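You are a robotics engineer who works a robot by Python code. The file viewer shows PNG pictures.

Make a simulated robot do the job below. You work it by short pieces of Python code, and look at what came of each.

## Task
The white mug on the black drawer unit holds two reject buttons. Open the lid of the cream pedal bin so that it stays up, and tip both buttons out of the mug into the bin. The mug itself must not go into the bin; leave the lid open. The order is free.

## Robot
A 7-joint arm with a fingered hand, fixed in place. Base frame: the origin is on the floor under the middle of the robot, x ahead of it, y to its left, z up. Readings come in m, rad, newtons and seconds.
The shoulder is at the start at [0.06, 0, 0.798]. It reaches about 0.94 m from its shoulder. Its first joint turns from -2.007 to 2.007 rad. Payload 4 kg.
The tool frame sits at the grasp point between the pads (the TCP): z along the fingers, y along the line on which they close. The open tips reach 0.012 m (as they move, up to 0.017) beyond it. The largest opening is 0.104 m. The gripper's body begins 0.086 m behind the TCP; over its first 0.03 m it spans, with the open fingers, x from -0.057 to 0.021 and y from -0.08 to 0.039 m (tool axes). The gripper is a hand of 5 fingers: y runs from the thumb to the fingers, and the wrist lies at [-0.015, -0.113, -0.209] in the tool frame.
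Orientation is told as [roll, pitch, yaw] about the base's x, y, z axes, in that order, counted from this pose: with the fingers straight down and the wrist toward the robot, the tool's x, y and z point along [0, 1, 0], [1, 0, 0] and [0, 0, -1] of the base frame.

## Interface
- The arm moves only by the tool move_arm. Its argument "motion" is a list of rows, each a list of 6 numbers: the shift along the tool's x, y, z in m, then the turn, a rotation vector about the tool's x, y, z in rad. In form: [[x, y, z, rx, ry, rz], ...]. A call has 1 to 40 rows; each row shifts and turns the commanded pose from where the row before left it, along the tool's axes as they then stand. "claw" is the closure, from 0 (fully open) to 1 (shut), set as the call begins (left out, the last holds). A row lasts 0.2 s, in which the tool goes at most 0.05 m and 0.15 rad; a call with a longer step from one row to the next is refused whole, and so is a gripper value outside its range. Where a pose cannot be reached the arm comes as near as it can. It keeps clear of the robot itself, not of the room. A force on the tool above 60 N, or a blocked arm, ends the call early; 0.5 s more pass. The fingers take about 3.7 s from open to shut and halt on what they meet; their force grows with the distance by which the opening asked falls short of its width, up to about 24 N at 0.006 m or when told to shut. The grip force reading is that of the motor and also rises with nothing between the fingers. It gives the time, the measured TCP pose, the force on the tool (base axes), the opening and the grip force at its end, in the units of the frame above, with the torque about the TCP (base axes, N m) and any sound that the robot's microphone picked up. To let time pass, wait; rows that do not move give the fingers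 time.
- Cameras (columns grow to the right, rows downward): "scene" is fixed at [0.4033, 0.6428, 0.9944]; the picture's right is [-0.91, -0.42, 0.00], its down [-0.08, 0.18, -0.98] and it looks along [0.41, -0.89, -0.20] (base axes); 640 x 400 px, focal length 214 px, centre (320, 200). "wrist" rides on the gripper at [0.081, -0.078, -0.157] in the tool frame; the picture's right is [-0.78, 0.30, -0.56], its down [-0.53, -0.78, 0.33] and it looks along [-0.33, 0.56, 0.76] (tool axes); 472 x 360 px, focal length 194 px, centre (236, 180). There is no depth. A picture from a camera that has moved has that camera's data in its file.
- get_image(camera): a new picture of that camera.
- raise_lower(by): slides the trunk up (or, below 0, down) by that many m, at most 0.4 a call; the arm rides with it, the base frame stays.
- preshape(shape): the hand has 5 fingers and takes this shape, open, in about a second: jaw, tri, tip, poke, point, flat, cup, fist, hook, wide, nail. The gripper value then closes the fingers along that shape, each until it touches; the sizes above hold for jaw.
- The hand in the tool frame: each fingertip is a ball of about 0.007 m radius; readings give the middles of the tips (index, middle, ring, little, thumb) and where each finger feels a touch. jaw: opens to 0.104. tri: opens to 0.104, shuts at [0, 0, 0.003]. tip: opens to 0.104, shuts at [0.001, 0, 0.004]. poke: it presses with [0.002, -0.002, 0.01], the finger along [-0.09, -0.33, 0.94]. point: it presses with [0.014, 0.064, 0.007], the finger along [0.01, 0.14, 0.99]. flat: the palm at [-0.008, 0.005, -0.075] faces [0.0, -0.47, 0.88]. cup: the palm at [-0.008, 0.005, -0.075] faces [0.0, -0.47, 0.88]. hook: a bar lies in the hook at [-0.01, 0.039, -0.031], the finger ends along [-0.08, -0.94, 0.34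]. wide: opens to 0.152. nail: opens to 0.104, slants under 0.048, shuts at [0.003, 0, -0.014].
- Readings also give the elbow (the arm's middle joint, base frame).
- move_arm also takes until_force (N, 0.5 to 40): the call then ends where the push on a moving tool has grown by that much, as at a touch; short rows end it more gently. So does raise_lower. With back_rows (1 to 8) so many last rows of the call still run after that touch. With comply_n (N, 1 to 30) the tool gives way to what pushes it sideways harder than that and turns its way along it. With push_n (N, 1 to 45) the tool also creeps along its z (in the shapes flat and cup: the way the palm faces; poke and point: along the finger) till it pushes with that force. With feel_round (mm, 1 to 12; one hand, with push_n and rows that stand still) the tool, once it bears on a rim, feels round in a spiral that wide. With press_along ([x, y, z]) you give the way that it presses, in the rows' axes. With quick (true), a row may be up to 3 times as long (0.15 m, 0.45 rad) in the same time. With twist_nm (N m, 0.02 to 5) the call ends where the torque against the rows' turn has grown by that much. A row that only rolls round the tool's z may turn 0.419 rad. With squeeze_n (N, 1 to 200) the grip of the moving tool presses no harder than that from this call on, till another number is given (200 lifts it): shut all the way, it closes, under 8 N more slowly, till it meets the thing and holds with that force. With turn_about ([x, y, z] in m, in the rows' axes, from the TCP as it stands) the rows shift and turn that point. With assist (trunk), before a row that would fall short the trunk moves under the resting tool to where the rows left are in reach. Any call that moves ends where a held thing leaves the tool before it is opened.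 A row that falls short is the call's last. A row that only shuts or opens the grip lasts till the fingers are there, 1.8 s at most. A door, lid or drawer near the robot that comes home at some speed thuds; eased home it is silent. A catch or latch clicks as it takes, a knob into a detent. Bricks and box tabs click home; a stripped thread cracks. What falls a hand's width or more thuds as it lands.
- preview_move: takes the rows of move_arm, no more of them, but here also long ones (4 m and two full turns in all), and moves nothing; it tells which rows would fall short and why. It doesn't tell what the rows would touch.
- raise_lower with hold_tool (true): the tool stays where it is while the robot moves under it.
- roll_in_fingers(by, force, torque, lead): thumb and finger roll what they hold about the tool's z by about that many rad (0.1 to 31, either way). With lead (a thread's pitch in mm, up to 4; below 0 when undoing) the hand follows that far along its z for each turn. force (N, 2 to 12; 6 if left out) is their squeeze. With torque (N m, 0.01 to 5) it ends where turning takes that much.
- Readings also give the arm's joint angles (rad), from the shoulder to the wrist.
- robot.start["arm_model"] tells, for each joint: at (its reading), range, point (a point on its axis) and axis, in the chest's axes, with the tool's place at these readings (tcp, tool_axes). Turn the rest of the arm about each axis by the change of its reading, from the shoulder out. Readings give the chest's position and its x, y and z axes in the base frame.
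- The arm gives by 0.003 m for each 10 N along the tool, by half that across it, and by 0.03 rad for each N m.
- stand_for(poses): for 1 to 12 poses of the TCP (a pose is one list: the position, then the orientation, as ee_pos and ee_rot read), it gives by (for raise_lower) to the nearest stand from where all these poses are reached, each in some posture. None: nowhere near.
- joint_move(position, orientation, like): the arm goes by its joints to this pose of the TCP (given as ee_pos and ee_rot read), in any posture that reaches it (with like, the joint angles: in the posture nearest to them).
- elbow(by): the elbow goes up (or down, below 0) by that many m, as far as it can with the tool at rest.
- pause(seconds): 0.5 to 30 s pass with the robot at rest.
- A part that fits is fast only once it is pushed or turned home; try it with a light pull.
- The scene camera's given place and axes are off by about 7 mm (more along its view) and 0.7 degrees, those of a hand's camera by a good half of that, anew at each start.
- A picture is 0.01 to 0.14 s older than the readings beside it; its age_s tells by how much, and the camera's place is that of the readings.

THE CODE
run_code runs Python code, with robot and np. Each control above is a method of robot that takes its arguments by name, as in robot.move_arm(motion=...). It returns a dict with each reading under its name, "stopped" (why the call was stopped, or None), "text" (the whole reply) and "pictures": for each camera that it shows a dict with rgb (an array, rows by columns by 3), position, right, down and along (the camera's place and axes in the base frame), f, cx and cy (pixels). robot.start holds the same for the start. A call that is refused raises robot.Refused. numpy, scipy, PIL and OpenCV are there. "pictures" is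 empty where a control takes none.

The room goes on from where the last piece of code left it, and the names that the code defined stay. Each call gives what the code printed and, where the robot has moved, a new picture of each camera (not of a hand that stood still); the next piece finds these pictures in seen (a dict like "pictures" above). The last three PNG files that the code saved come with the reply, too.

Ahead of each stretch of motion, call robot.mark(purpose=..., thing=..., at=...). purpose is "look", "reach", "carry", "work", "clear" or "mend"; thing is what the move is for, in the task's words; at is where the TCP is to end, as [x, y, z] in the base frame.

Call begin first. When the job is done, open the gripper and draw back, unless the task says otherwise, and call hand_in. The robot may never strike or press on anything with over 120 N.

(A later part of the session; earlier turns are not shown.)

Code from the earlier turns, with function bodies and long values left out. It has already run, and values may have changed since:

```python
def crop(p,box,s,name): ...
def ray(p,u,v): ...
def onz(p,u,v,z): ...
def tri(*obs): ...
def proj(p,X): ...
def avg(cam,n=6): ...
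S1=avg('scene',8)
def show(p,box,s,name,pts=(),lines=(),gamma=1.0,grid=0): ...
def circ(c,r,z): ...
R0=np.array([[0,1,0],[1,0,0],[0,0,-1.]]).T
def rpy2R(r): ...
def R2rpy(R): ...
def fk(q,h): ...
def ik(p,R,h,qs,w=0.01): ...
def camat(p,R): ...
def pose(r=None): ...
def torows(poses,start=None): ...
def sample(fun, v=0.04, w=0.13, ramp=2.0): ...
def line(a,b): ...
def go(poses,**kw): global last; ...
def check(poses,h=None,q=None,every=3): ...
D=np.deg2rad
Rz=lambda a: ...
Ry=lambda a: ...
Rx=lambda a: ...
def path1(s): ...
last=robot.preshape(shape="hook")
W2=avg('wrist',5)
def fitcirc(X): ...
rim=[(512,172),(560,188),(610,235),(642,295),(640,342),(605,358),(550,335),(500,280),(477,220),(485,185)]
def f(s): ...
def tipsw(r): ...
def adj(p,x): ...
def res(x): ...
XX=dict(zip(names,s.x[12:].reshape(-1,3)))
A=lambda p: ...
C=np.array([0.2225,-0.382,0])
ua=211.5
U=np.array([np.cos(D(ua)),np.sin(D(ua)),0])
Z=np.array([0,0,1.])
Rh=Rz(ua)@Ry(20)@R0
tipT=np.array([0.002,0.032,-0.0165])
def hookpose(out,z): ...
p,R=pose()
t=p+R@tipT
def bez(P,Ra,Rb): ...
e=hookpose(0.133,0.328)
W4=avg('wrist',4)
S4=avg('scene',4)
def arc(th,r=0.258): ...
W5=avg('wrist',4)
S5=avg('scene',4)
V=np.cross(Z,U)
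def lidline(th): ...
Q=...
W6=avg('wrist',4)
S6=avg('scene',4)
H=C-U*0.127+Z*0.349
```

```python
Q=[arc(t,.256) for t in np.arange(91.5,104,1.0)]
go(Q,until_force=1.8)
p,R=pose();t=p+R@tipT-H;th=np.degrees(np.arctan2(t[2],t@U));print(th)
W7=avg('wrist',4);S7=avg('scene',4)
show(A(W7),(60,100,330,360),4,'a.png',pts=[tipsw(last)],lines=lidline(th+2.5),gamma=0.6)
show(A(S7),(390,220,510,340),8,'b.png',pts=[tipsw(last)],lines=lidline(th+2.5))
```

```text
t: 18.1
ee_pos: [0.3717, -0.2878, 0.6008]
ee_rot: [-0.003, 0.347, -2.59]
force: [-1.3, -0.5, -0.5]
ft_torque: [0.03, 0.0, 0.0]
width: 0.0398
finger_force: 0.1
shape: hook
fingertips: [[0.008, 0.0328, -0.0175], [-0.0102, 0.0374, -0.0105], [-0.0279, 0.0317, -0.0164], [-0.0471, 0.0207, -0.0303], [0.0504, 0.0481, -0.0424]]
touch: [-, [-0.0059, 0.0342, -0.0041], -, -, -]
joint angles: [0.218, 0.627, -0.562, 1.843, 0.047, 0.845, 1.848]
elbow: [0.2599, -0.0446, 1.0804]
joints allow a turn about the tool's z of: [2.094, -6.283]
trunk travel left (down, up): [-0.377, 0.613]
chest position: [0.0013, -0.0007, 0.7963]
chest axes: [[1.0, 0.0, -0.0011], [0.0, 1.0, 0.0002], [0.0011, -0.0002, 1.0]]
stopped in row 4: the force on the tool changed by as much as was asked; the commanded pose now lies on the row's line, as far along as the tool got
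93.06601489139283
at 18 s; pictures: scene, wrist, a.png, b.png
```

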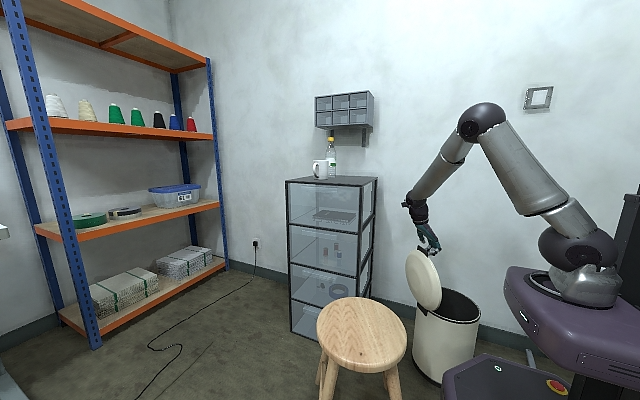

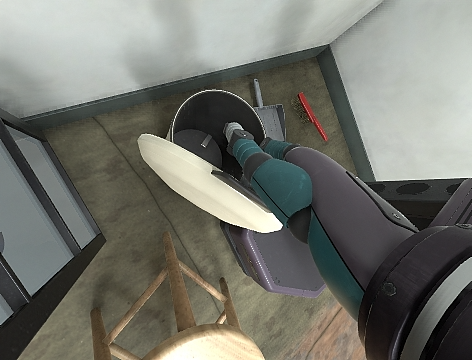

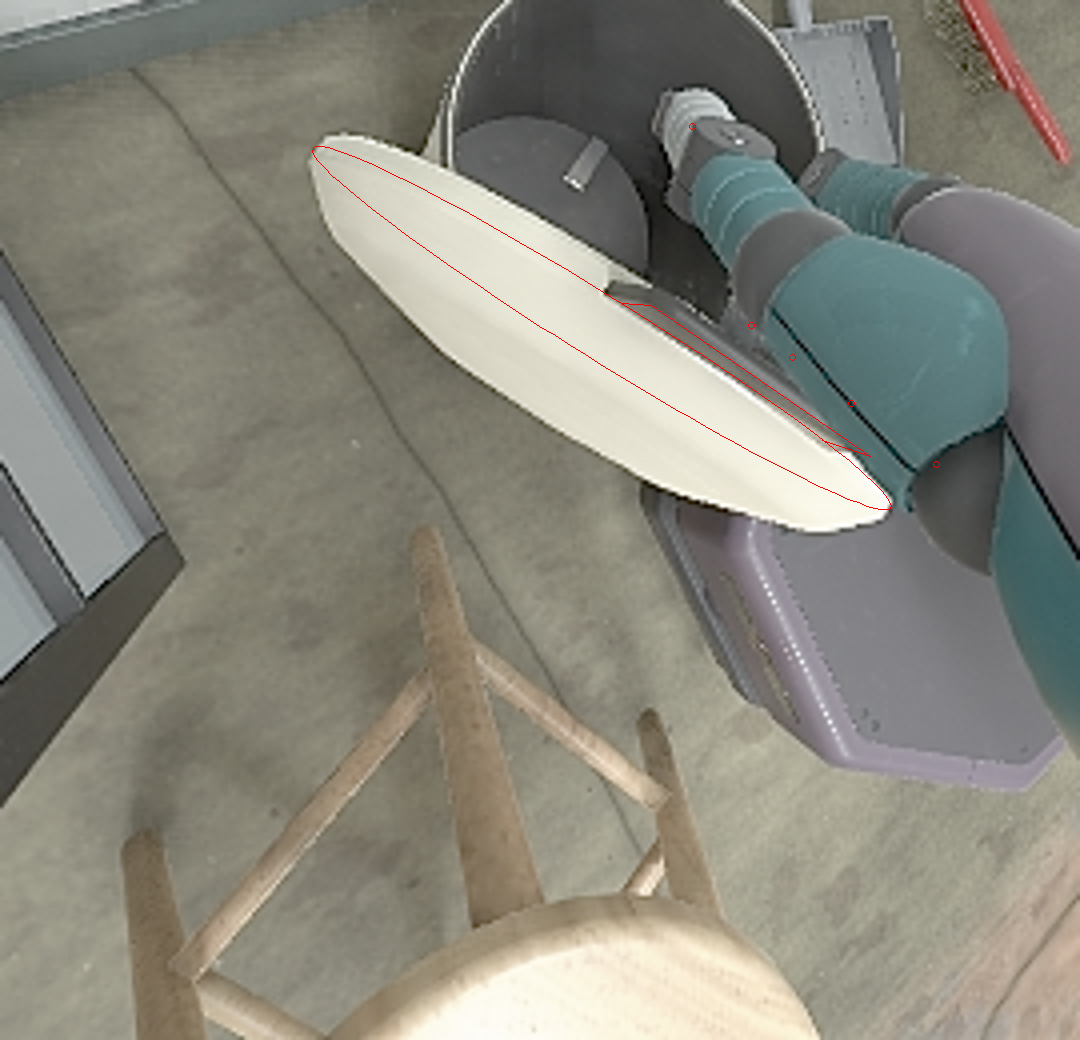

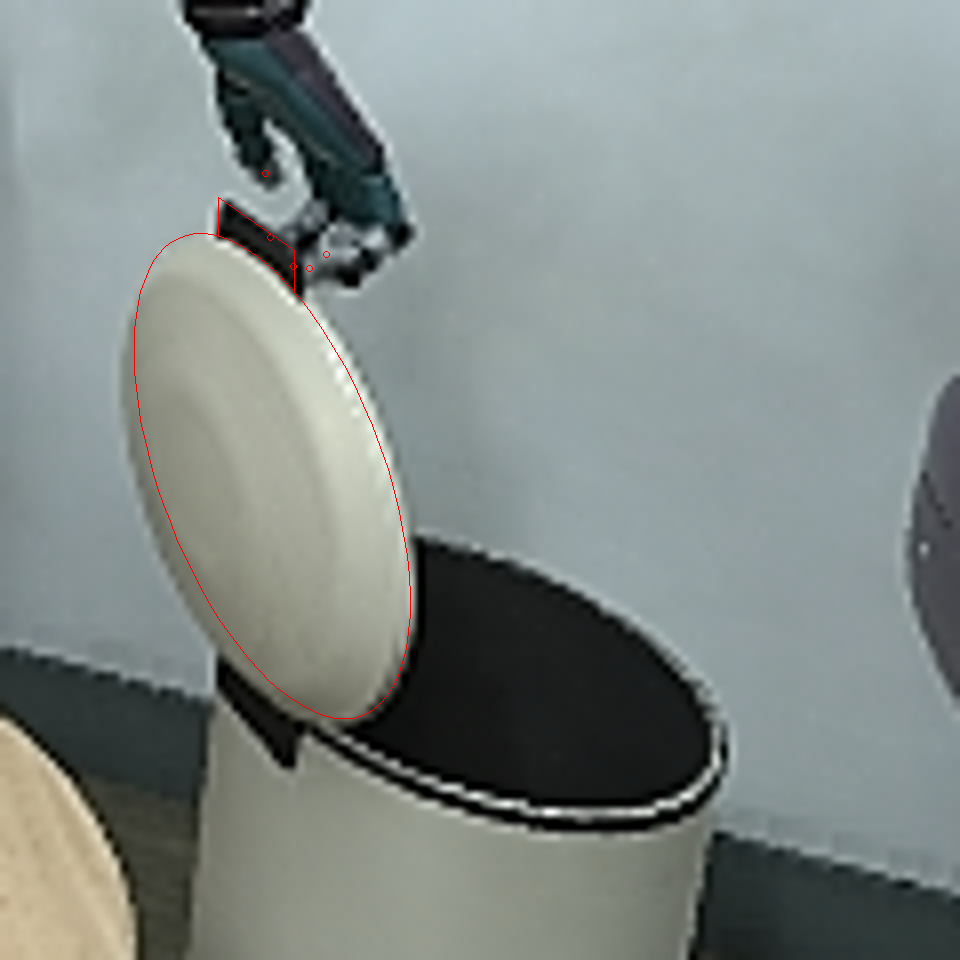

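```python
Rside=np.array([[0,0,1],[0,-1,0],[1,0,0.]]).T
def Rgr(phi,al):return Rz(phi)@Ry(al)@Rside
M=np.array([0.852,-0.365,0.874])
for phi in (15,20,25,30):
  for al in (8,15):
    R=Rgr(phi,al);pg=M+Z*0.064+R[:,2]*0.005
    q,e=ik(pg,R,0.797,[0.5,1.1,-0.3,0.5,0,0.4,1.7],w=0.001);print(phi,al,q.round(2),round(e,4),fk(q,0.797)[2][[3,5]].round(3).tolist())
Rg=Rgr(20,12);pre=M+Z*0.064-Rg[:,2]*0.14+Z*0.01+np.array([0,0.01,0])
p,R=pose()
def f2(s):
    a=bez([p,p+U*0.04+Z*0.12,np.array([0.42,-0.34,0.95]),np.array([0.56,-0.41,1.02]),pre],R,Rg)(s)[0]
    k=np.clip((s-0.08)/0.92,0,1);k=0.5*k+0.5*k*k*(3-2*k)
    return a,line((p,R),(pre,Rg))(k)[1]
Q=sample(f2,v=0.04);print(len(Q),pre);check(Q,every=2)
print(robot.preview_move(motion=torows(Q+[(M+Z*0.064+Rg[:,2]*0.005,Rg)]))['text'])
```

```text
15 8 [ 0.63  1.03  0.38  0.66 -0.22  0.03  1.37] 0.0 [[0.303, -0.175, 0.978], [0.625, -0.308, 0.952]]
15 15 [ 0.57  1.02  0.24  0.58 -0.03  0.2   1.23] 0.0 [[0.311, -0.16, 0.981], [0.628, -0.308, 0.976]]
20 8 [ 0.73  1.1   0.71  0.6  -0.17  0.11  1.03] 0.0 [[0.292, -0.208, 0.955], [0.621, -0.328, 0.952]]
20 15 [0.64 1.07 0.44 0.52 0.06 0.26 0.96] 0.0 [[0.306, -0.183, 0.967], [0.624, -0.327, 0.976]]
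25 8 [0.76 1.16 0.85 0.52 0.04 0.22 0.68] 0.0 [[0.294, -0.22, 0.936], [0.619, -0.349, 0.952]]
25 15 [0.66 1.12 0.51 0.42 0.22 0.37 0.72] 0.0 [[0.309, -0.193, 0.95], [0.622, -0.347, 0.976]]
30 8 [0.72 1.2  0.75 0.39 0.36 0.38 0.43] 0.0 [[0.305, -0.214, 0.924], [0.618, -0.369, 0.952]]
30 15 [0.64 1.19 0.44 0.26 0.43 0.52 0.56] 0.0 [[0.322, -0.193, 0.926], [0.621, -0.367, 0.976]]
19 [ 0.7233 -0.4018  0.9771]
0 [ 0.369 -0.29   0.613] [ 0.21  0.6  -0.57  1.84  0.03  0.87  1.85] 0.0 elb [ 0.25 -0.04  1.09] wr [ 0.39 -0.26  0.85]
2 [ 0.365 -0.3    0.675] [ 0.2   0.45 -0.62  1.83 -0.03  0.96  1.81] 0.0 elb [ 0.21 -0.03  1.11] wr [ 0.38 -0.26  0.91]
4 [ 0.378 -0.314  0.749] [ 0.18  0.28 -0.64  1.81 -0.09  0.95  1.75] 0.0 elb [ 0.15 -0.02  1.13] wr [ 0.35 -0.26  0.98]
6 [ 0.405 -0.33   0.818] [ 0.18  0.16 -0.63  1.75 -0.09  0.9   1.64] 0.0 elb [ 0.12 -0.01  1.14] wr [ 0.34 -0.26  1.04]
8 [ 0.442 -0.347  0.879] [ 0.22  0.12 -0.61  1.68  0.03  0.79  1.47] 0.0 elb [ 0.1  -0.01  1.14] wr [ 0.33 -0.26  1.07]
10 [ 0.487 -0.364  0.928] [ 0.31  0.15 -0.55  1.61  0.28  0.65  1.19] 0.0001 elb [ 0.11 -0.02  1.14] wr [ 0.33 -0.28  1.09]
12 [ 0.542 -0.38   0.964] [ 0.48  0.23 -0.4   1.51  0.66  0.53  0.8 ] 0.0001 elb [ 0.13 -0.04  1.14] wr [ 0.35 -0.3   1.08]
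14 [ 0.611 -0.395  0.985] [ 0.67  0.38 -0.16  1.37  1.1   0.44  0.33] 0.0002 elb [ 0.16 -0.08  1.12] wr [ 0.39 -0.33  1.06]
16 [ 0.686 -0.402  0.985] [ 0.76  0.58  0.03  1.18  1.43  0.38 -0.07] 0.0001 elb [ 0.2  -0.13  1.09] wr [ 0.45 -0.36  1.03]
18 [ 0.723 -0.402  0.977] [ 0.75  0.68  0.09  1.07  1.52  0.36 -0.19] 0.0 elb [ 0.22 -0.15  1.07] wr [ 0.49 -0.37  1.01]
every row is in reach
fingertips at the last pose, as now bent (base frame): [[0.851, -0.403, 0.95], [0.855, -0.407, 0.932], [0.844, -0.403, 0.915], [0.823, -0.4, 0.899], [0.841, -0.422, 0.997]]
at 18 s; pictures: scene, wrist
```

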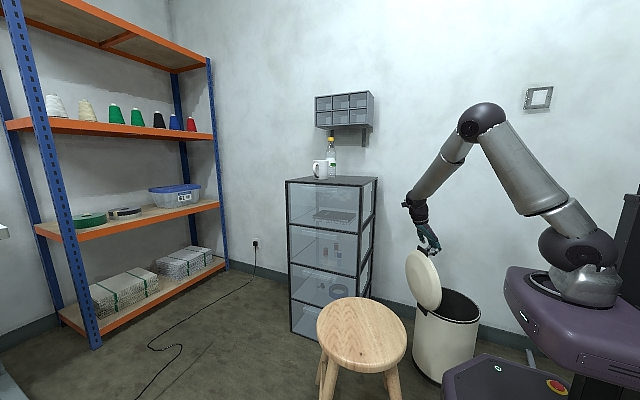

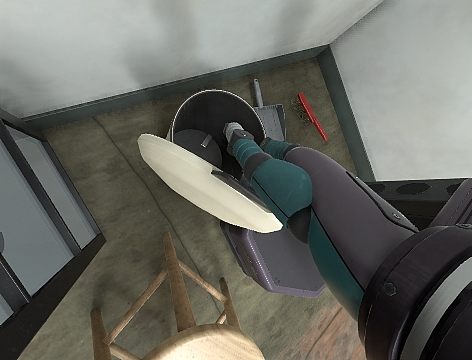

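```python
Rg=Rgr(20,15);pre=np.array([0.728,-0.400,0.975])
p,R=pose()
Q=sample(f2,v=0.04)
robot.mark(purpose="reach",thing="white mug",at=pre.tolist())
go(Q)
last=robot.preshape(shape="jaw");print(last['text'])
W8=avg('wrist',5);S8=avg('scene',5);L8=last
show(A(W8),(0,0,472,360),2,'a.png',pts=[tipsw(last)],lines=[circ(M,.042,.974),circ(M,.042,.874)])
show(A(S8),(280,110,420,210),8,'b.png',pts=[tipsw(last)],lines=[circ(M,.042,.974),circ(M,.042,.874)])
```

```text
t: 23.1
ee_pos: [0.7236, -0.4003, 0.9776]
ee_rot: [1.311, -0.006, -1.231]
force: [-0.2, 0.7, -0.3]
ft_torque: [-0.02, 0.0, -0.02]
width: 0.0398
finger_force: 0.0
shape: hook
fingertips: [[0.008, 0.0328, -0.0175], [-0.0092, 0.0367, -0.0107], [-0.0279, 0.0317, -0.0164], [-0.0471, 0.0207, -0.0303], [0.0504, 0.0481, -0.0424]]
joint angles: [0.728, 0.67, 0.056, 1.058, 1.374, 0.353, -0.065]
elbow: [0.2268, -0.145, 1.07]
joints allow a turn about the tool's z of: [0.0, 0.0]
trunk travel left (down, up): [-0.377, 0.613]
chest position: [0.0016, -0.0011, 0.7963]
chest axes: [[1.0, 0.0, -0.0015], [0.0, 1.0, 0.0007], [0.0015, -0.0007, 1.0]]
t: 24.0
ee_pos: [0.7233, -0.4005, 0.9776]
ee_rot: [1.311, -0.006, -1.231]
force: [-0.3, 0.3, -0.7]
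ft_torque: [0.01, 0.01, 0.02]
width: 0.0959
finger_force: 0.0
shape: jaw
fingertips: [[0.0061, 0.058, 0.0027], [-0.0105, 0.0581, 0.0045], [-0.0272, 0.059, -0.0003], [-0.0445, 0.0573, -0.0198], [0.0073, -0.0566, 0.0036]]
joint angles: [0.728, 0.67, 0.056, 1.059, 1.375, 0.353, -0.068]
elbow: [0.2268, -0.145, 1.07]
trunk travel left (down, up): [-0.377, 0.613]
chest position: [0.0016, -0.0011, 0.7963]
chest axes: [[1.0, 0.0, -0.0015], [0.0, 1.0, 0.0007], [0.0015, -0.0007, 1.0]]
at 24 s; pictures: scene, wrist, a.png, b.png
```

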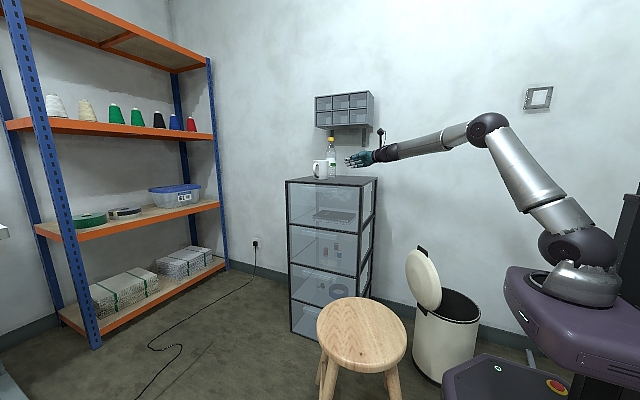

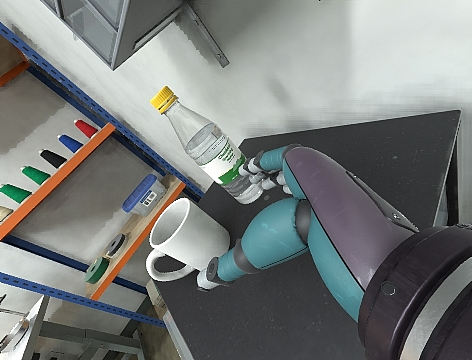

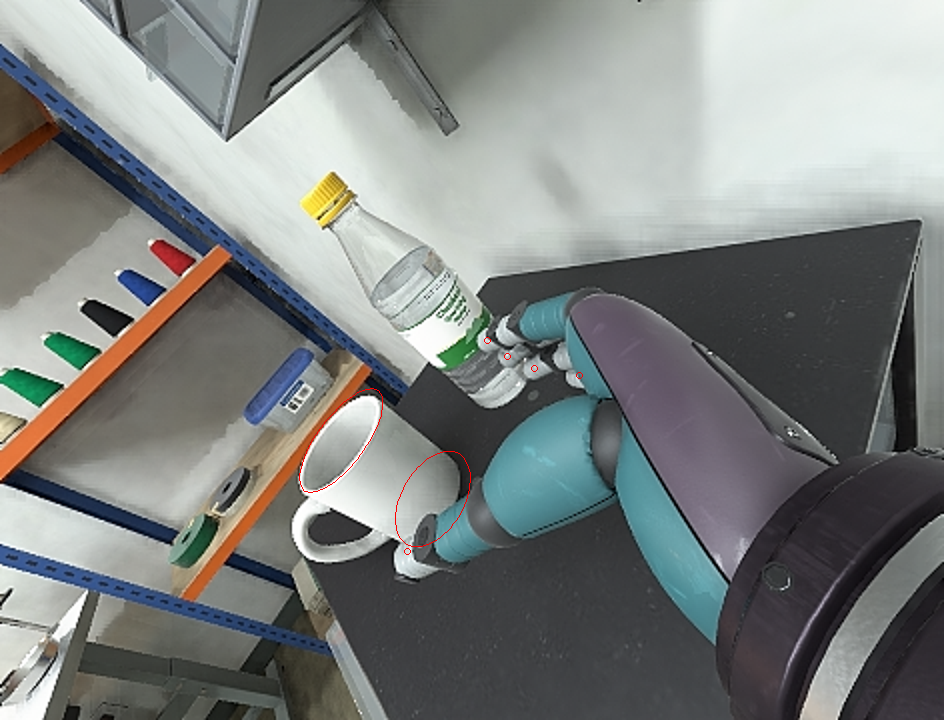

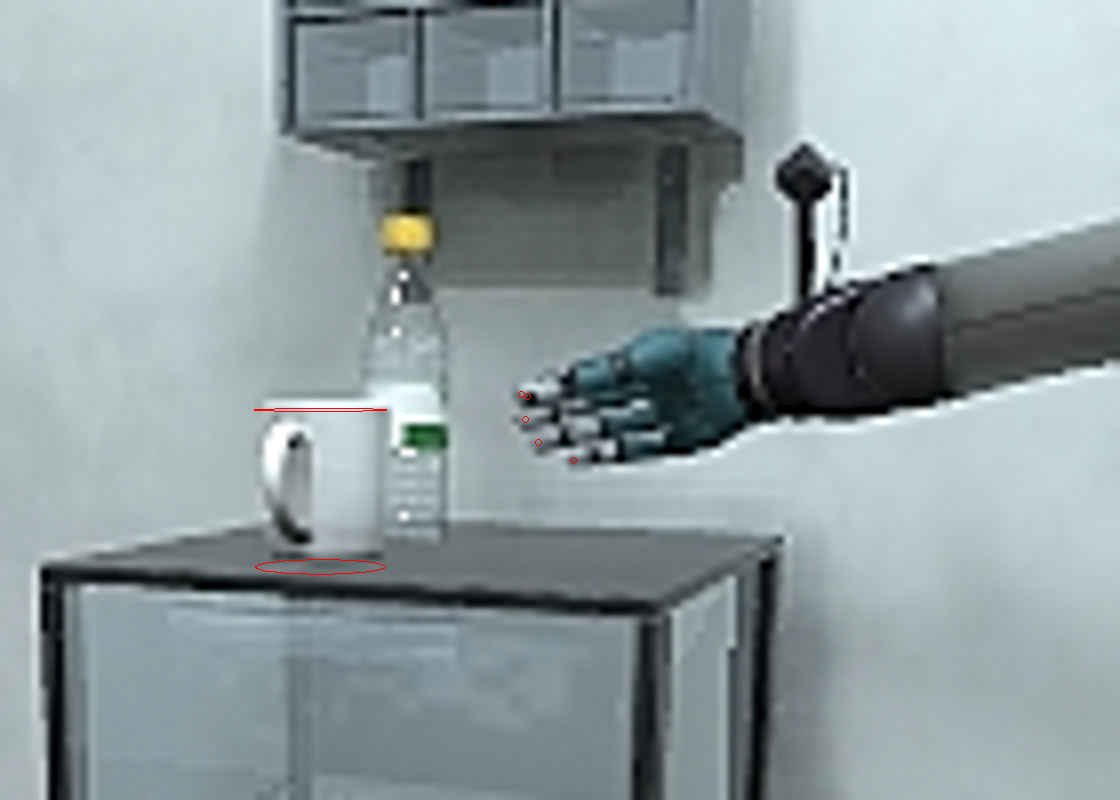

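```python
show(W8,(135,185,245,295),9,'a.png',grid=10,gamma=1.5)
show(W8,(140,75,280,215),7,'b.png',grid=10)
print(robot.get_image(camera='wrist')['text'])
```

```text
taken
at 24 s; pictures: a.png, b.png
```

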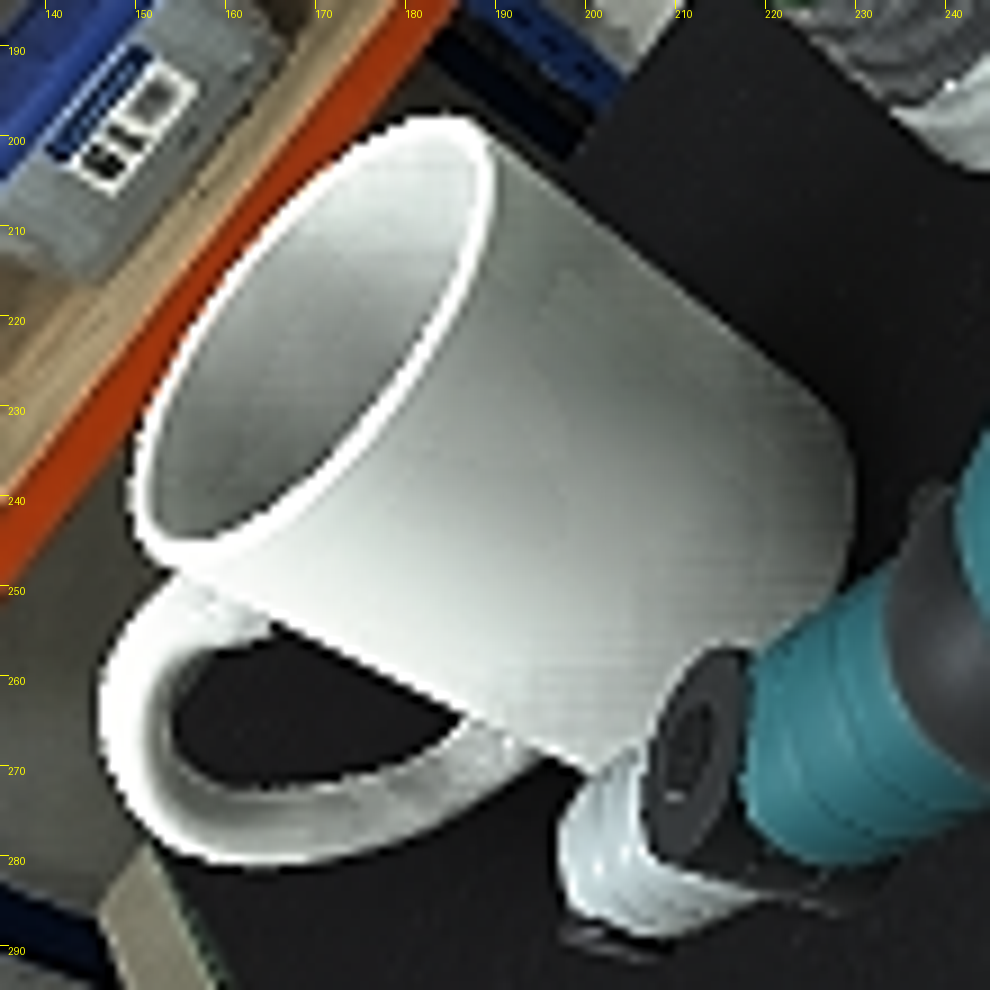

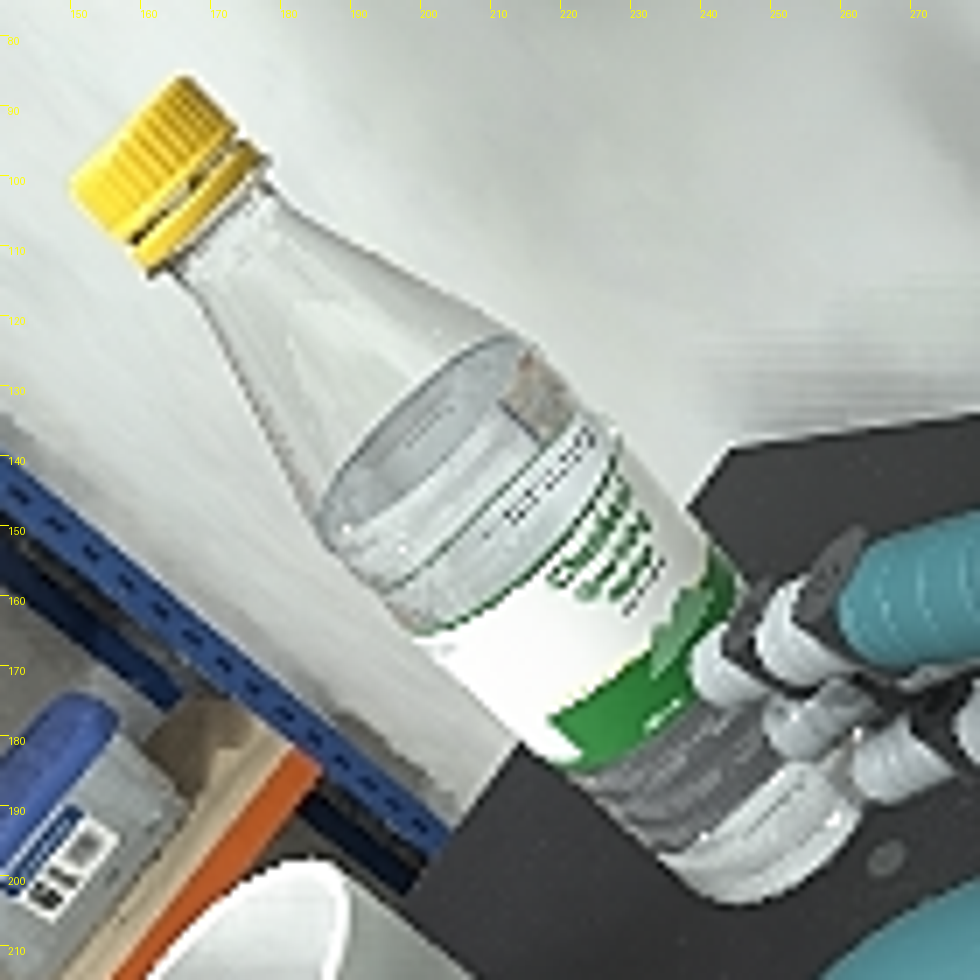

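```python
rim8=[(440,113),(485,132),(497,190),(470,295),(400,410),(300,515),(185,566),(140,550),(126,490),(160,365),(240,250),(340,158)]
for z in (0.968,0.972,0.976,0.980,0.984):
    print(z,fitcirc([onz(A(W8),135+a/9,185+b/9,z) for a,b in rim8]),fitcirc([onz(A(W2),180+a/7,20+b/7,z) for a,b in rim]))
print('rim',tri((A(S1),320.8,160.4),(A(W2),260,57.7),(A(W8),135+303/9,185+333/9)))
print('cap',tri((A(S1),331,139),(A(W2),326.9,45.4),(A(W8),140+165/7,75+170/7)))
print('FL',tri((A(S1),285,181),(A(W2),205.4,29.3),(A(W8),151,278)))
print('spot',tri((A(W2),180+493/7,20+539/7),(A(W8),140+884/7,75+858/7)),tri((A(W2),180+638/7,20+610/7),(A(W8),140+884/7,75+858/7)))
print('handle hole',tri((A(W2),180+392/7,20+285/7),(A(W8),135+290/9,185+715/9),(A(S1),316.8,170)))
for z in (0.876,0.88):print('base',fitcirc([onz(A(W8),140+a/7,75+b/7,z+.004) for a,b in [(690,890),(735,907),(790,892),(840,855),(862,815)]]),fitcirc([onz(A(W2),180+a/7,20+b/7,z+.004) for a,b in [(600,480),(594,515),(612,560),(660,594),(690,582)]]))
def handle(Mc,az):
    d=np.array([np.cos(D(az)),np.sin(D(az)),0]);return np.array([Mc+d*r+Z*z for r,z in[(.04,.08),(.055,.081),(.068,.072),(.072,.056),(.066,.035),(.054,.02),(.04,.013)]])
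M=np.array([0.845,-0.360,0.880]);B=np.array([0.84,-0.483,0.88])
LL=[circ(M,.040,.976),circ(M,.039,.88),handle(M,80),circ(B,.033,.885),circ(B,.033,.98)]
show(A(W8),(135,75,285,295),5,'a.png',lines=LL,gamma=1.3);show(A(W2),(200,20,340,120),7,'b.png',lines=LL,gamma=1.3);show(A(S1),(295,130,355,190),14,'c.png',lines=LL)
```

```text
0.968 (array([ 0.8636, -0.3606]), np.float64(0.04389104073237735), np.float64(0.0015320538385117668)) (array([ 0.8605, -0.3707]), np.float64(0.0427073213686976), np.float64(0.0011447042758068937))
0.972 (array([ 0.8545, -0.361 ]), np.float64(0.042509688354169864), np.float64(0.0014838365673314003)) (array([ 0.8539, -0.3666]), np.float64(0.04211208443568149), np.float64(0.0011287498623596642))
0.976 (array([ 0.8455, -0.3613]), np.float64(0.04112833597595134), np.float64(0.001435619296151048)) (array([ 0.8473, -0.3624]), np.float64(0.041516847502670776), np.float64(0.0011127954489124682))
0.98 (array([ 0.8364, -0.3616]), np.float64(0.03974698359773844), np.float64(0.001387402024970689)) (array([ 0.8406, -0.3583]), np.float64(0.0409216105696433), np.float64(0.0010968410354652636))
0.984 (array([ 0.8273, -0.362 ]), np.float64(0.038365631219518734), np.float64(0.0013391847537902858)) (array([ 0.834 , -0.3541]), np.float64(0.04032637363664203), np.float64(0.0010808866220180884))
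rim (array([ 0.845 , -0.3594,  0.9771]), [0.0013, 0.0003, 0.0013])
cap (array([ 0.839 , -0.4819,  1.0894]), [0.0018, 0.0018, 0.0032])
FL (array([ 0.986, -0.245,  0.878]), [0.0023, 0.0052, 0.007])
spot (array([ 1.0516, -0.588 ,  0.6529]), [0.0088, 0.0088]) (array([ 0.7936, -0.4724,  0.8876]), [0.0003, 0.0003])
handle hole (array([ 0.847 , -0.3102,  0.9353]), [0.0011, 0.0017, 0.0028])
base (array([ 0.8456, -0.4829]), np.float64(0.030913501415366803), np.float64(0.0006349889400600735)) (array([ 0.8501, -0.4917]), np.float64(0.032837755468141654), np.float64(0.0007016200093495023))
base (array([ 0.8405, -0.4809]), np.float64(0.030338622810262273), np.float64(0.0006231804570530423)) (array([ 0.8451, -0.4872]), np.float64(0.03248748024786609), np.float64(0.0006941359380473835))
at 24 s; pictures: a.png, b.png, c.png
```

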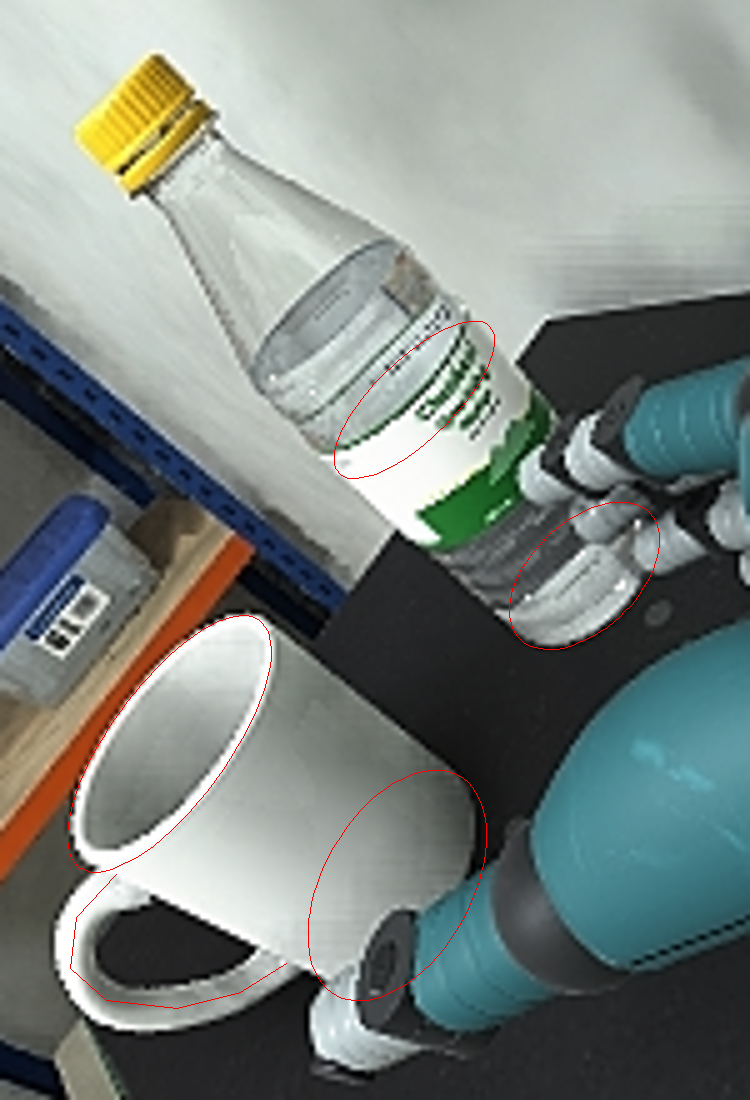

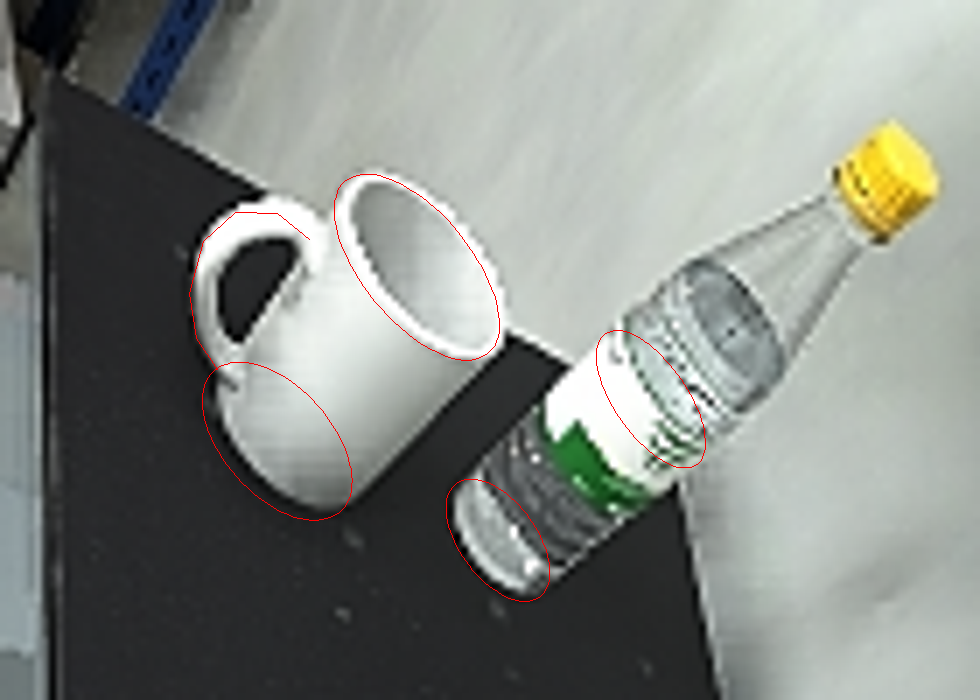

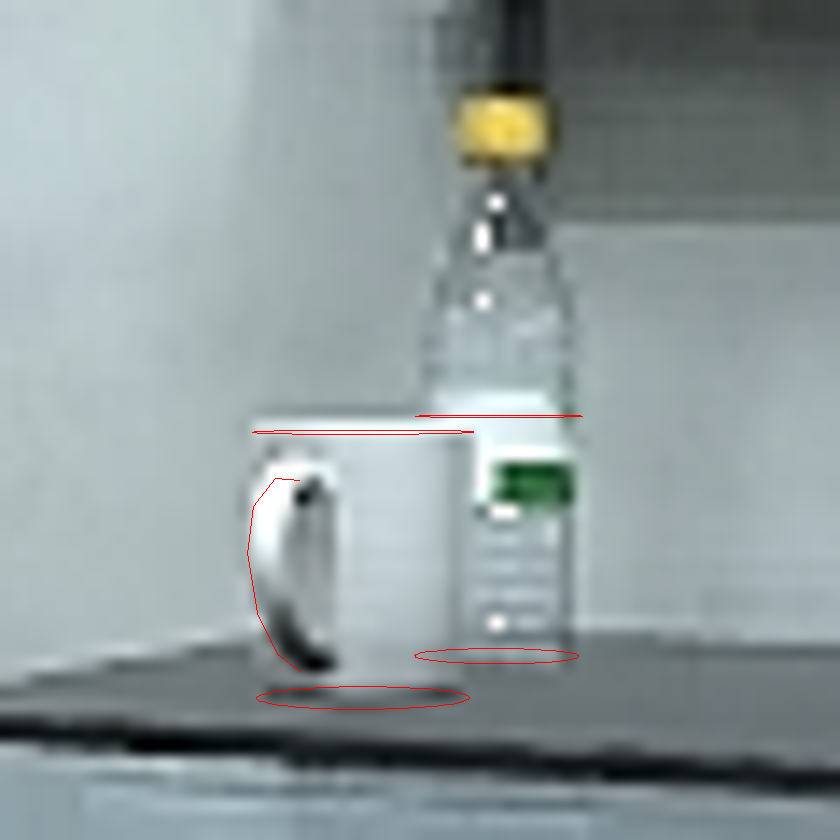

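```python
M=np.array([0.844,-0.361,0.881])
Rg=Rgr(24,15);pg=M+Z*0.060+0.004*np.array([np.cos(D(24)),np.sin(D(24)),0])
p,R=pose()
f3=bez([p,np.array([0.765,-0.375,0.948]),np.array([0.81,-0.369,0.941]),pg],R,Rg)
for s in np.linspace(0,1,11):
    a,b=f3(s);T=a+np.array([[.006,.059,.003],[-.011,.059,.004],[-.043,.057,-.019],[0,-.059,.002]])@b.T;K=a+np.array([[-.01,.074,z] for z in(-.03,-.015,0)])@b.T
    print(a,(np.linalg.norm((T-M)[:,:2],axis=1)-.047).round(3),(np.linalg.norm((K-B)[:,:2],axis=1)-.032).min().round(3))
Q=sample(f3,v=0.022,ramp=3)
print(robot.preview_move(motion=torows(Q))['text'])
robot.mark(purpose="reach",thing="white mug",at=pg.tolist())
go(Q,claw=0)
W9=avg('wrist',4);S9=avg('scene',4)
LL=[circ(M,.040,.977),circ(M,.039,.881),handle(M,87)]
show(A(W9),(100,60,360,340),4,'a.png',pts=[tipsw(last)],lines=LL,gamma=1.2)
show(A(S9),(295,125,385,195),12,'b.png',pts=[tipsw(last)])
```

```text
[ 0.7233 -0.4005  0.9776] [0.088 0.091 0.119 0.093] 0.063
[ 0.7359 -0.3934  0.9694] [0.073 0.076 0.104 0.082] 0.051
[ 0.7486 -0.3874  0.9624] [0.06  0.063 0.09  0.071] 0.041
[ 0.7614 -0.3822  0.9566] [0.047 0.05  0.077 0.06 ] 0.031
[ 0.7742 -0.3778  0.9519] [0.036 0.039 0.064 0.05 ] 0.022
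[ 0.787  -0.374   0.9482] [0.026 0.029 0.053 0.041] 0.016
[ 0.7996 -0.3707  0.9454] [0.018 0.02  0.042 0.032] 0.013
[ 0.8121 -0.3677  0.9433] [0.013 0.014 0.033 0.025] 0.011
[ 0.8243 -0.3649  0.942 ] [0.01  0.011 0.025 0.019] 0.009
[ 0.8361 -0.3622  0.9412] [0.01  0.01  0.019 0.014] 0.009
[ 0.8477 -0.3594  0.941 ] [0.013 0.012 0.015 0.012] 0.012
every row is in reach
fingertips at the last pose, as now bent (base frame): [[0.877, -0.412, 0.944], [0.873, -0.415, 0.928], [0.866, -0.417, 0.913], [0.845, -0.425, 0.902], [0.827, -0.306, 0.942]]
t: 26.6
ee_pos: [0.848, -0.3614, 0.9393]
ee_rot: [1.307, 0.004, -1.154]
force: [-0.5, -0.4, 0.1]
ft_torque: [0.0, 0.01, 0.01]
width: 0.0952
finger_force: 0.0
shape: jaw
fingertips: [[0.0061, 0.058, 0.0027], [-0.0106, 0.0594, 0.0034], [-0.0272, 0.059, -0.0003], [-0.0427, 0.0573, -0.0185], [-0.0001, -0.0586, 0.0022]]
joint angles: [0.511, 1.026, -0.155, 0.541, 1.134, 0.407, 0.375]
elbow: [0.323, -0.1453, 0.9768]
joints allow a turn about the tool's z of: [0.0, 0.0]
trunk travel left (down, up): [-0.377, 0.613]
chest position: [0.0029, -0.0017, 0.7969]
chest axes: [[1.0, 0.0, -0.0021], [0.0, 1.0, 0.0006], [0.0021, -0.0006, 1.0]]
at 30 s; pictures: scene, wrist, a.png, b.png
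```

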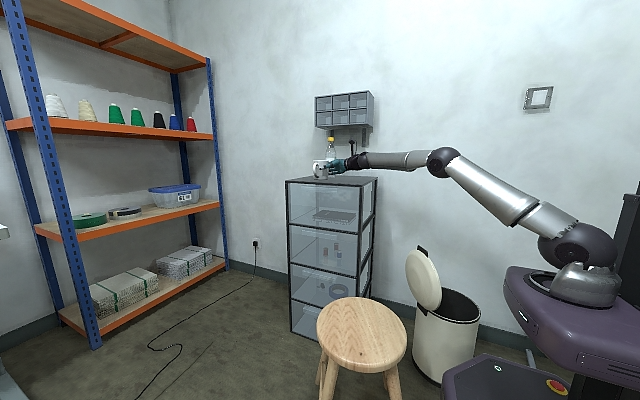

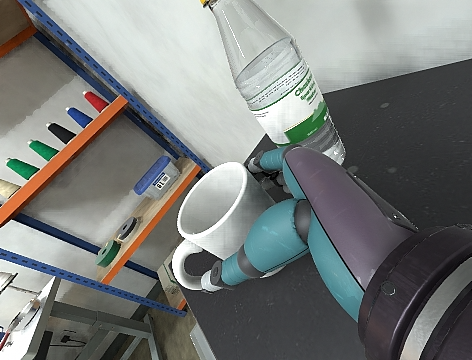

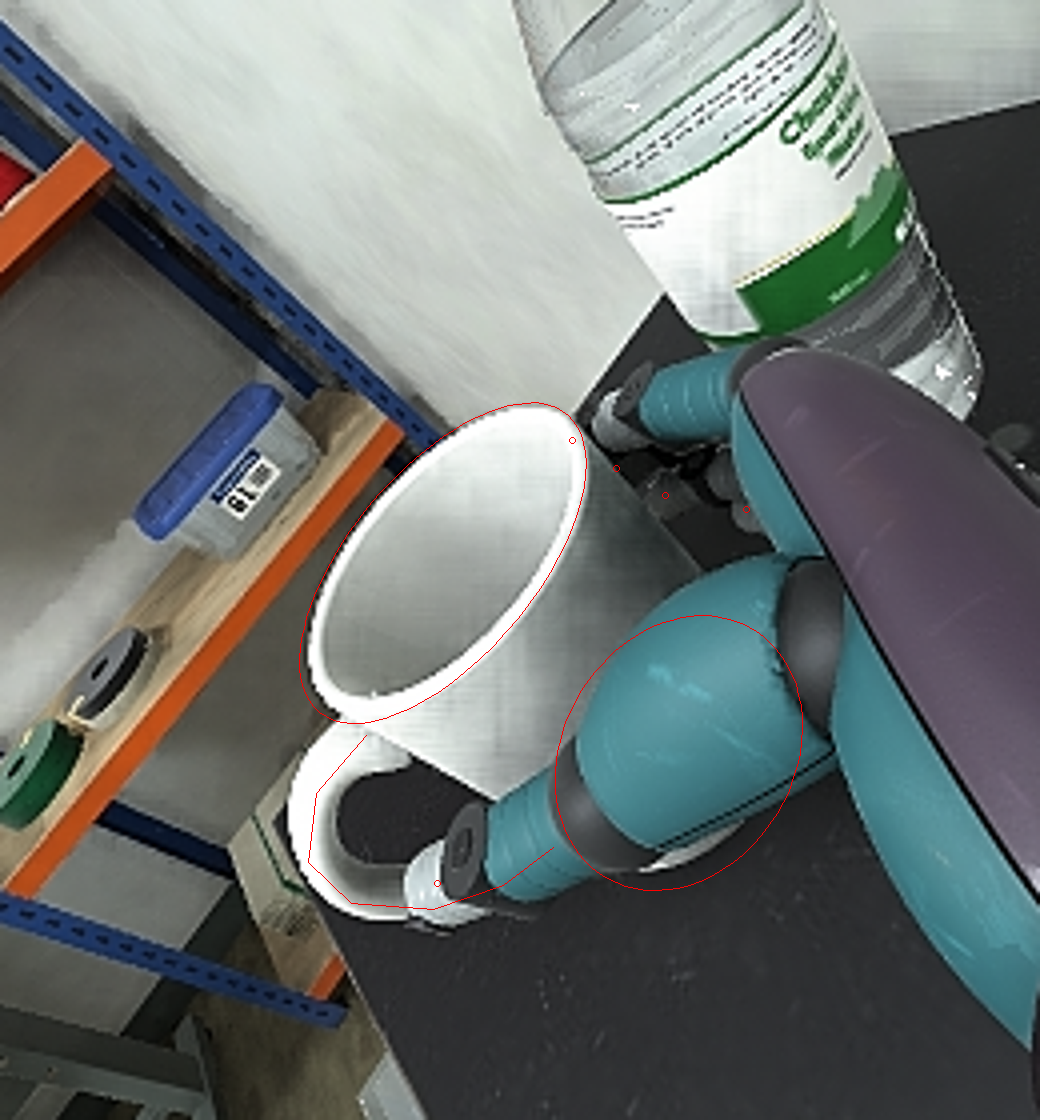

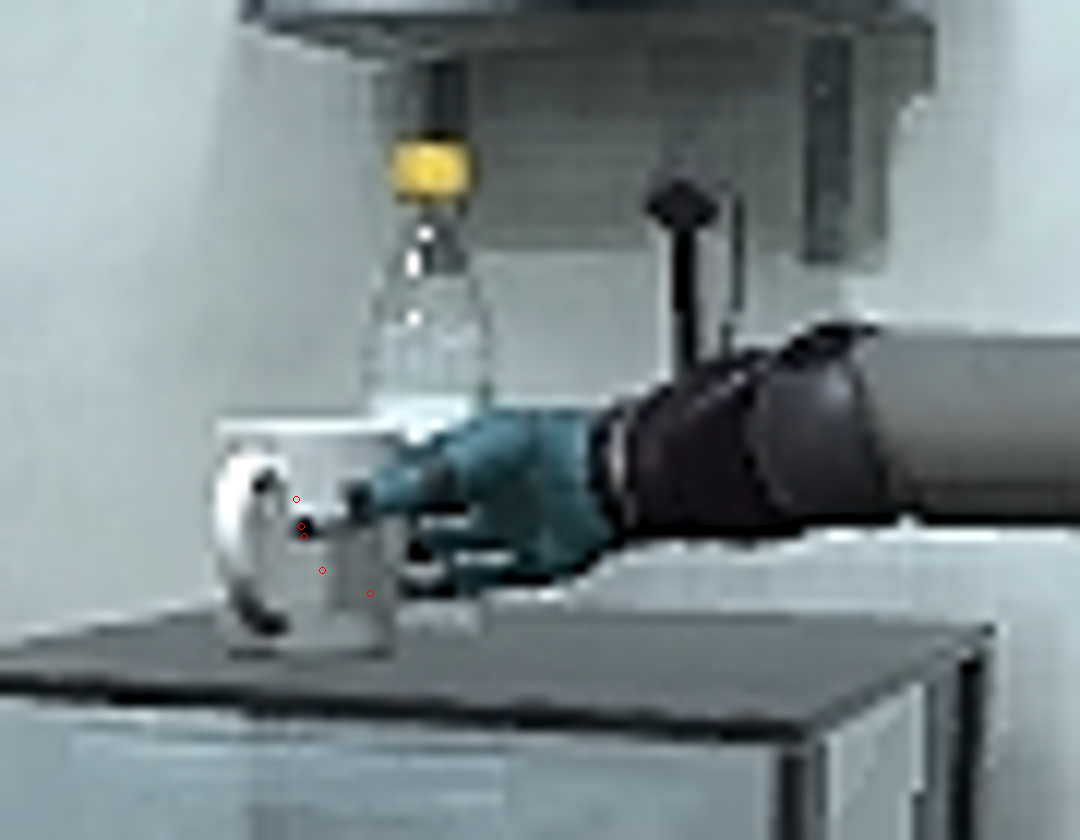

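```python
from scipy.ndimage import map_coordinates
show(W9,(165,150,265,250),10,'a.png',grid=10,gamma=1.6)
rim9=[(532,405),(572,415),(587,460),(565,545),(500,635),(420,700),(355,718),(318,700),(307,650),(335,560),(400,475),(470,422)]
for z in (0.970,0.973,0.976,0.979):
    print(z,fitcirc([onz(A(W9),100+a/4,60+b/4,z) for a,b in rim9])[:2],fitcirc([onz(A(W8),135+a/9,185+b/9,z) for a,b in rim8])[:2],fitcirc([onz(A(W2),180+a/7,20+b/7,z) for a,b in rim])[:2])
print('rim',tri((A(S1),320.8,160.4),(A(W2),260,57.7),(A(W8),135+303/9,185+333/9),(A(W9),100+436/4,60+550/4)))
print(tipsw(last))
```

```text
0.97 (array([ 0.8562, -0.3633]), np.float64(0.04261909519745716)) (array([ 0.859 , -0.3608]), np.float64(0.04320036454328296)) (array([ 0.8572, -0.3687]), np.float64(0.04240970290218521))
0.973 (array([ 0.8507, -0.3626]), np.float64(0.04114932666061468)) (array([ 0.8522, -0.361 ]), np.float64(0.04216435025962014)) (array([ 0.8522, -0.3655]), np.float64(0.041963275202431746))
0.976 (array([ 0.8453, -0.362 ]), np.float64(0.039679558123781294)) (array([ 0.8455, -0.3613]), np.float64(0.04112833597595134)) (array([ 0.8473, -0.3624]), np.float64(0.041516847502670776))
0.979 (array([ 0.8398, -0.3614]), np.float64(0.03820978958695985)) (array([ 0.8387, -0.3615]), np.float64(0.04009232169228718)) (array([ 0.8423, -0.3593]), np.float64(0.041070419802902706))
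rim (array([ 0.8449, -0.3598,  0.9767]), [0.0018, 0.0007, 0.0008, 0.0015])
[[ 0.8753 -0.4128  0.9443]
 [ 0.8725 -0.4155  0.9279]
 [ 0.8651 -0.4182  0.9129]
 [ 0.8446 -0.4254  0.9027]
 [ 0.8262 -0.307   0.9389]]
at 30 s; pictures: a.png
```

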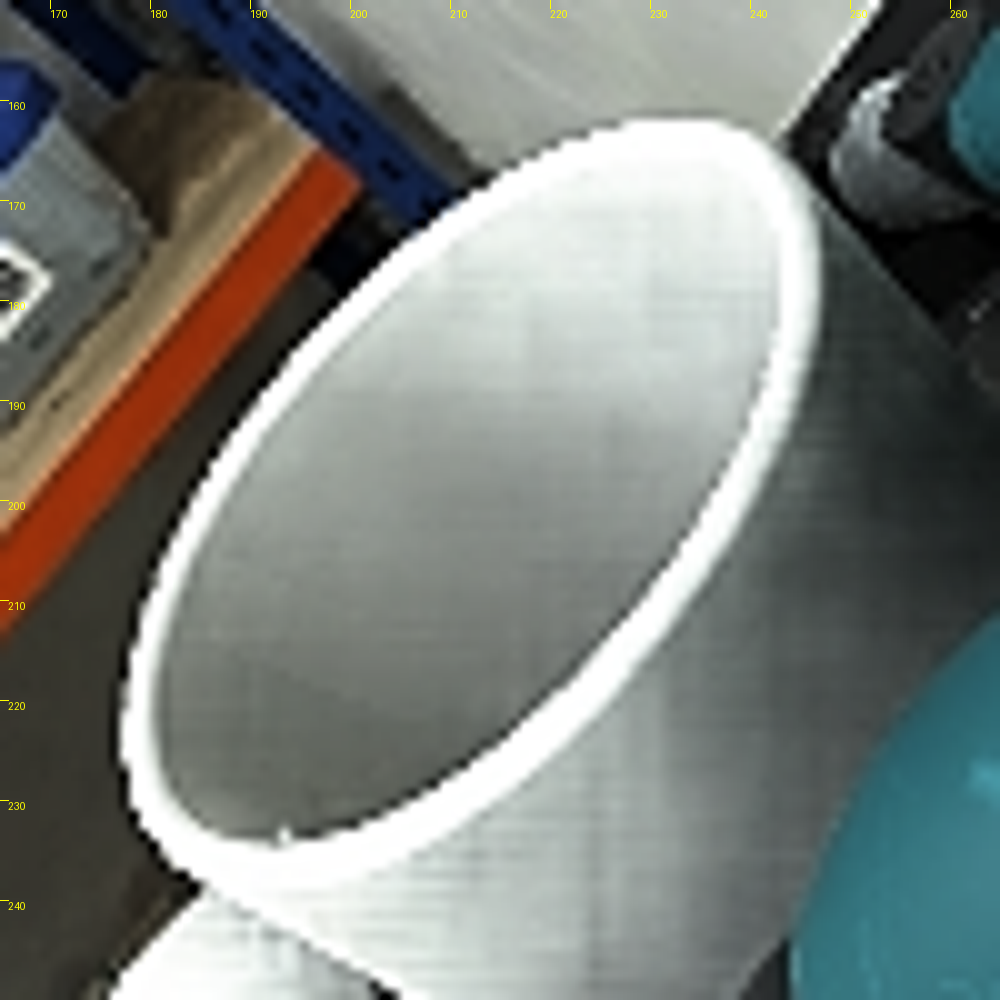

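```python
p,R=pose();e=p+0.005*np.array([np.cos(D(24)),np.sin(D(24)),0])
robot.mark(purpose="reach",thing="white mug",at=e.tolist())
go([(e,R)]*9,claw=1.0)
W10=avg('wrist',4);S10=avg('scene',4);LG=last
show(A(W10),(100,60,360,340),4,'a.png',pts=[tipsw(last)],gamma=1.0)
show(A(S10),(295,125,385,195),12,'b.png',pts=[tipsw(last)])
```

```text
t: 33.4
ee_pos: [0.8538, -0.3594, 0.9392]
ee_rot: [1.307, 0.004, -1.154]
force: [0.6, -0.5, 0.4]
mean force: [0.22, 0.36, 0.03]
ft_torque: [-0.01, -0.01, 0.02]
width: 0.0646
finger_force: 24.2
shape: jaw
fingertips: [[0.0062, 0.043, 0.0041], [-0.0109, 0.0447, 0.0036], [-0.0278, 0.0446, -0.0001], [-0.0431, 0.0395, -0.0118], [0.001, -0.0406, 0.0029]]
touch: [[0.0058, 0.0391, 0.001], [-0.0113, 0.039, 0.0026], [-0.0283, 0.0392, 0.0005], [-0.0427, 0.0357, -0.0124], [-0.0002, -0.0371, -0.0037]]
joint angles: [0.503, 1.042, -0.173, 0.515, 1.122, 0.41, 0.407]
elbow: [0.3266, -0.1467, 0.9729]
joints allow a turn about the tool's z of: [0.0, 0.0]
trunk travel left (down, up): [-0.377, 0.613]
chest position: [0.003, -0.0017, 0.7969]
chest axes: [[1.0, -0.0001, -0.0023], [0.0001, 1.0, 0.0006], [0.0023, -0.0006, 1.0]]
at 33 s; pictures: scene, wrist, a.png, b.png
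```

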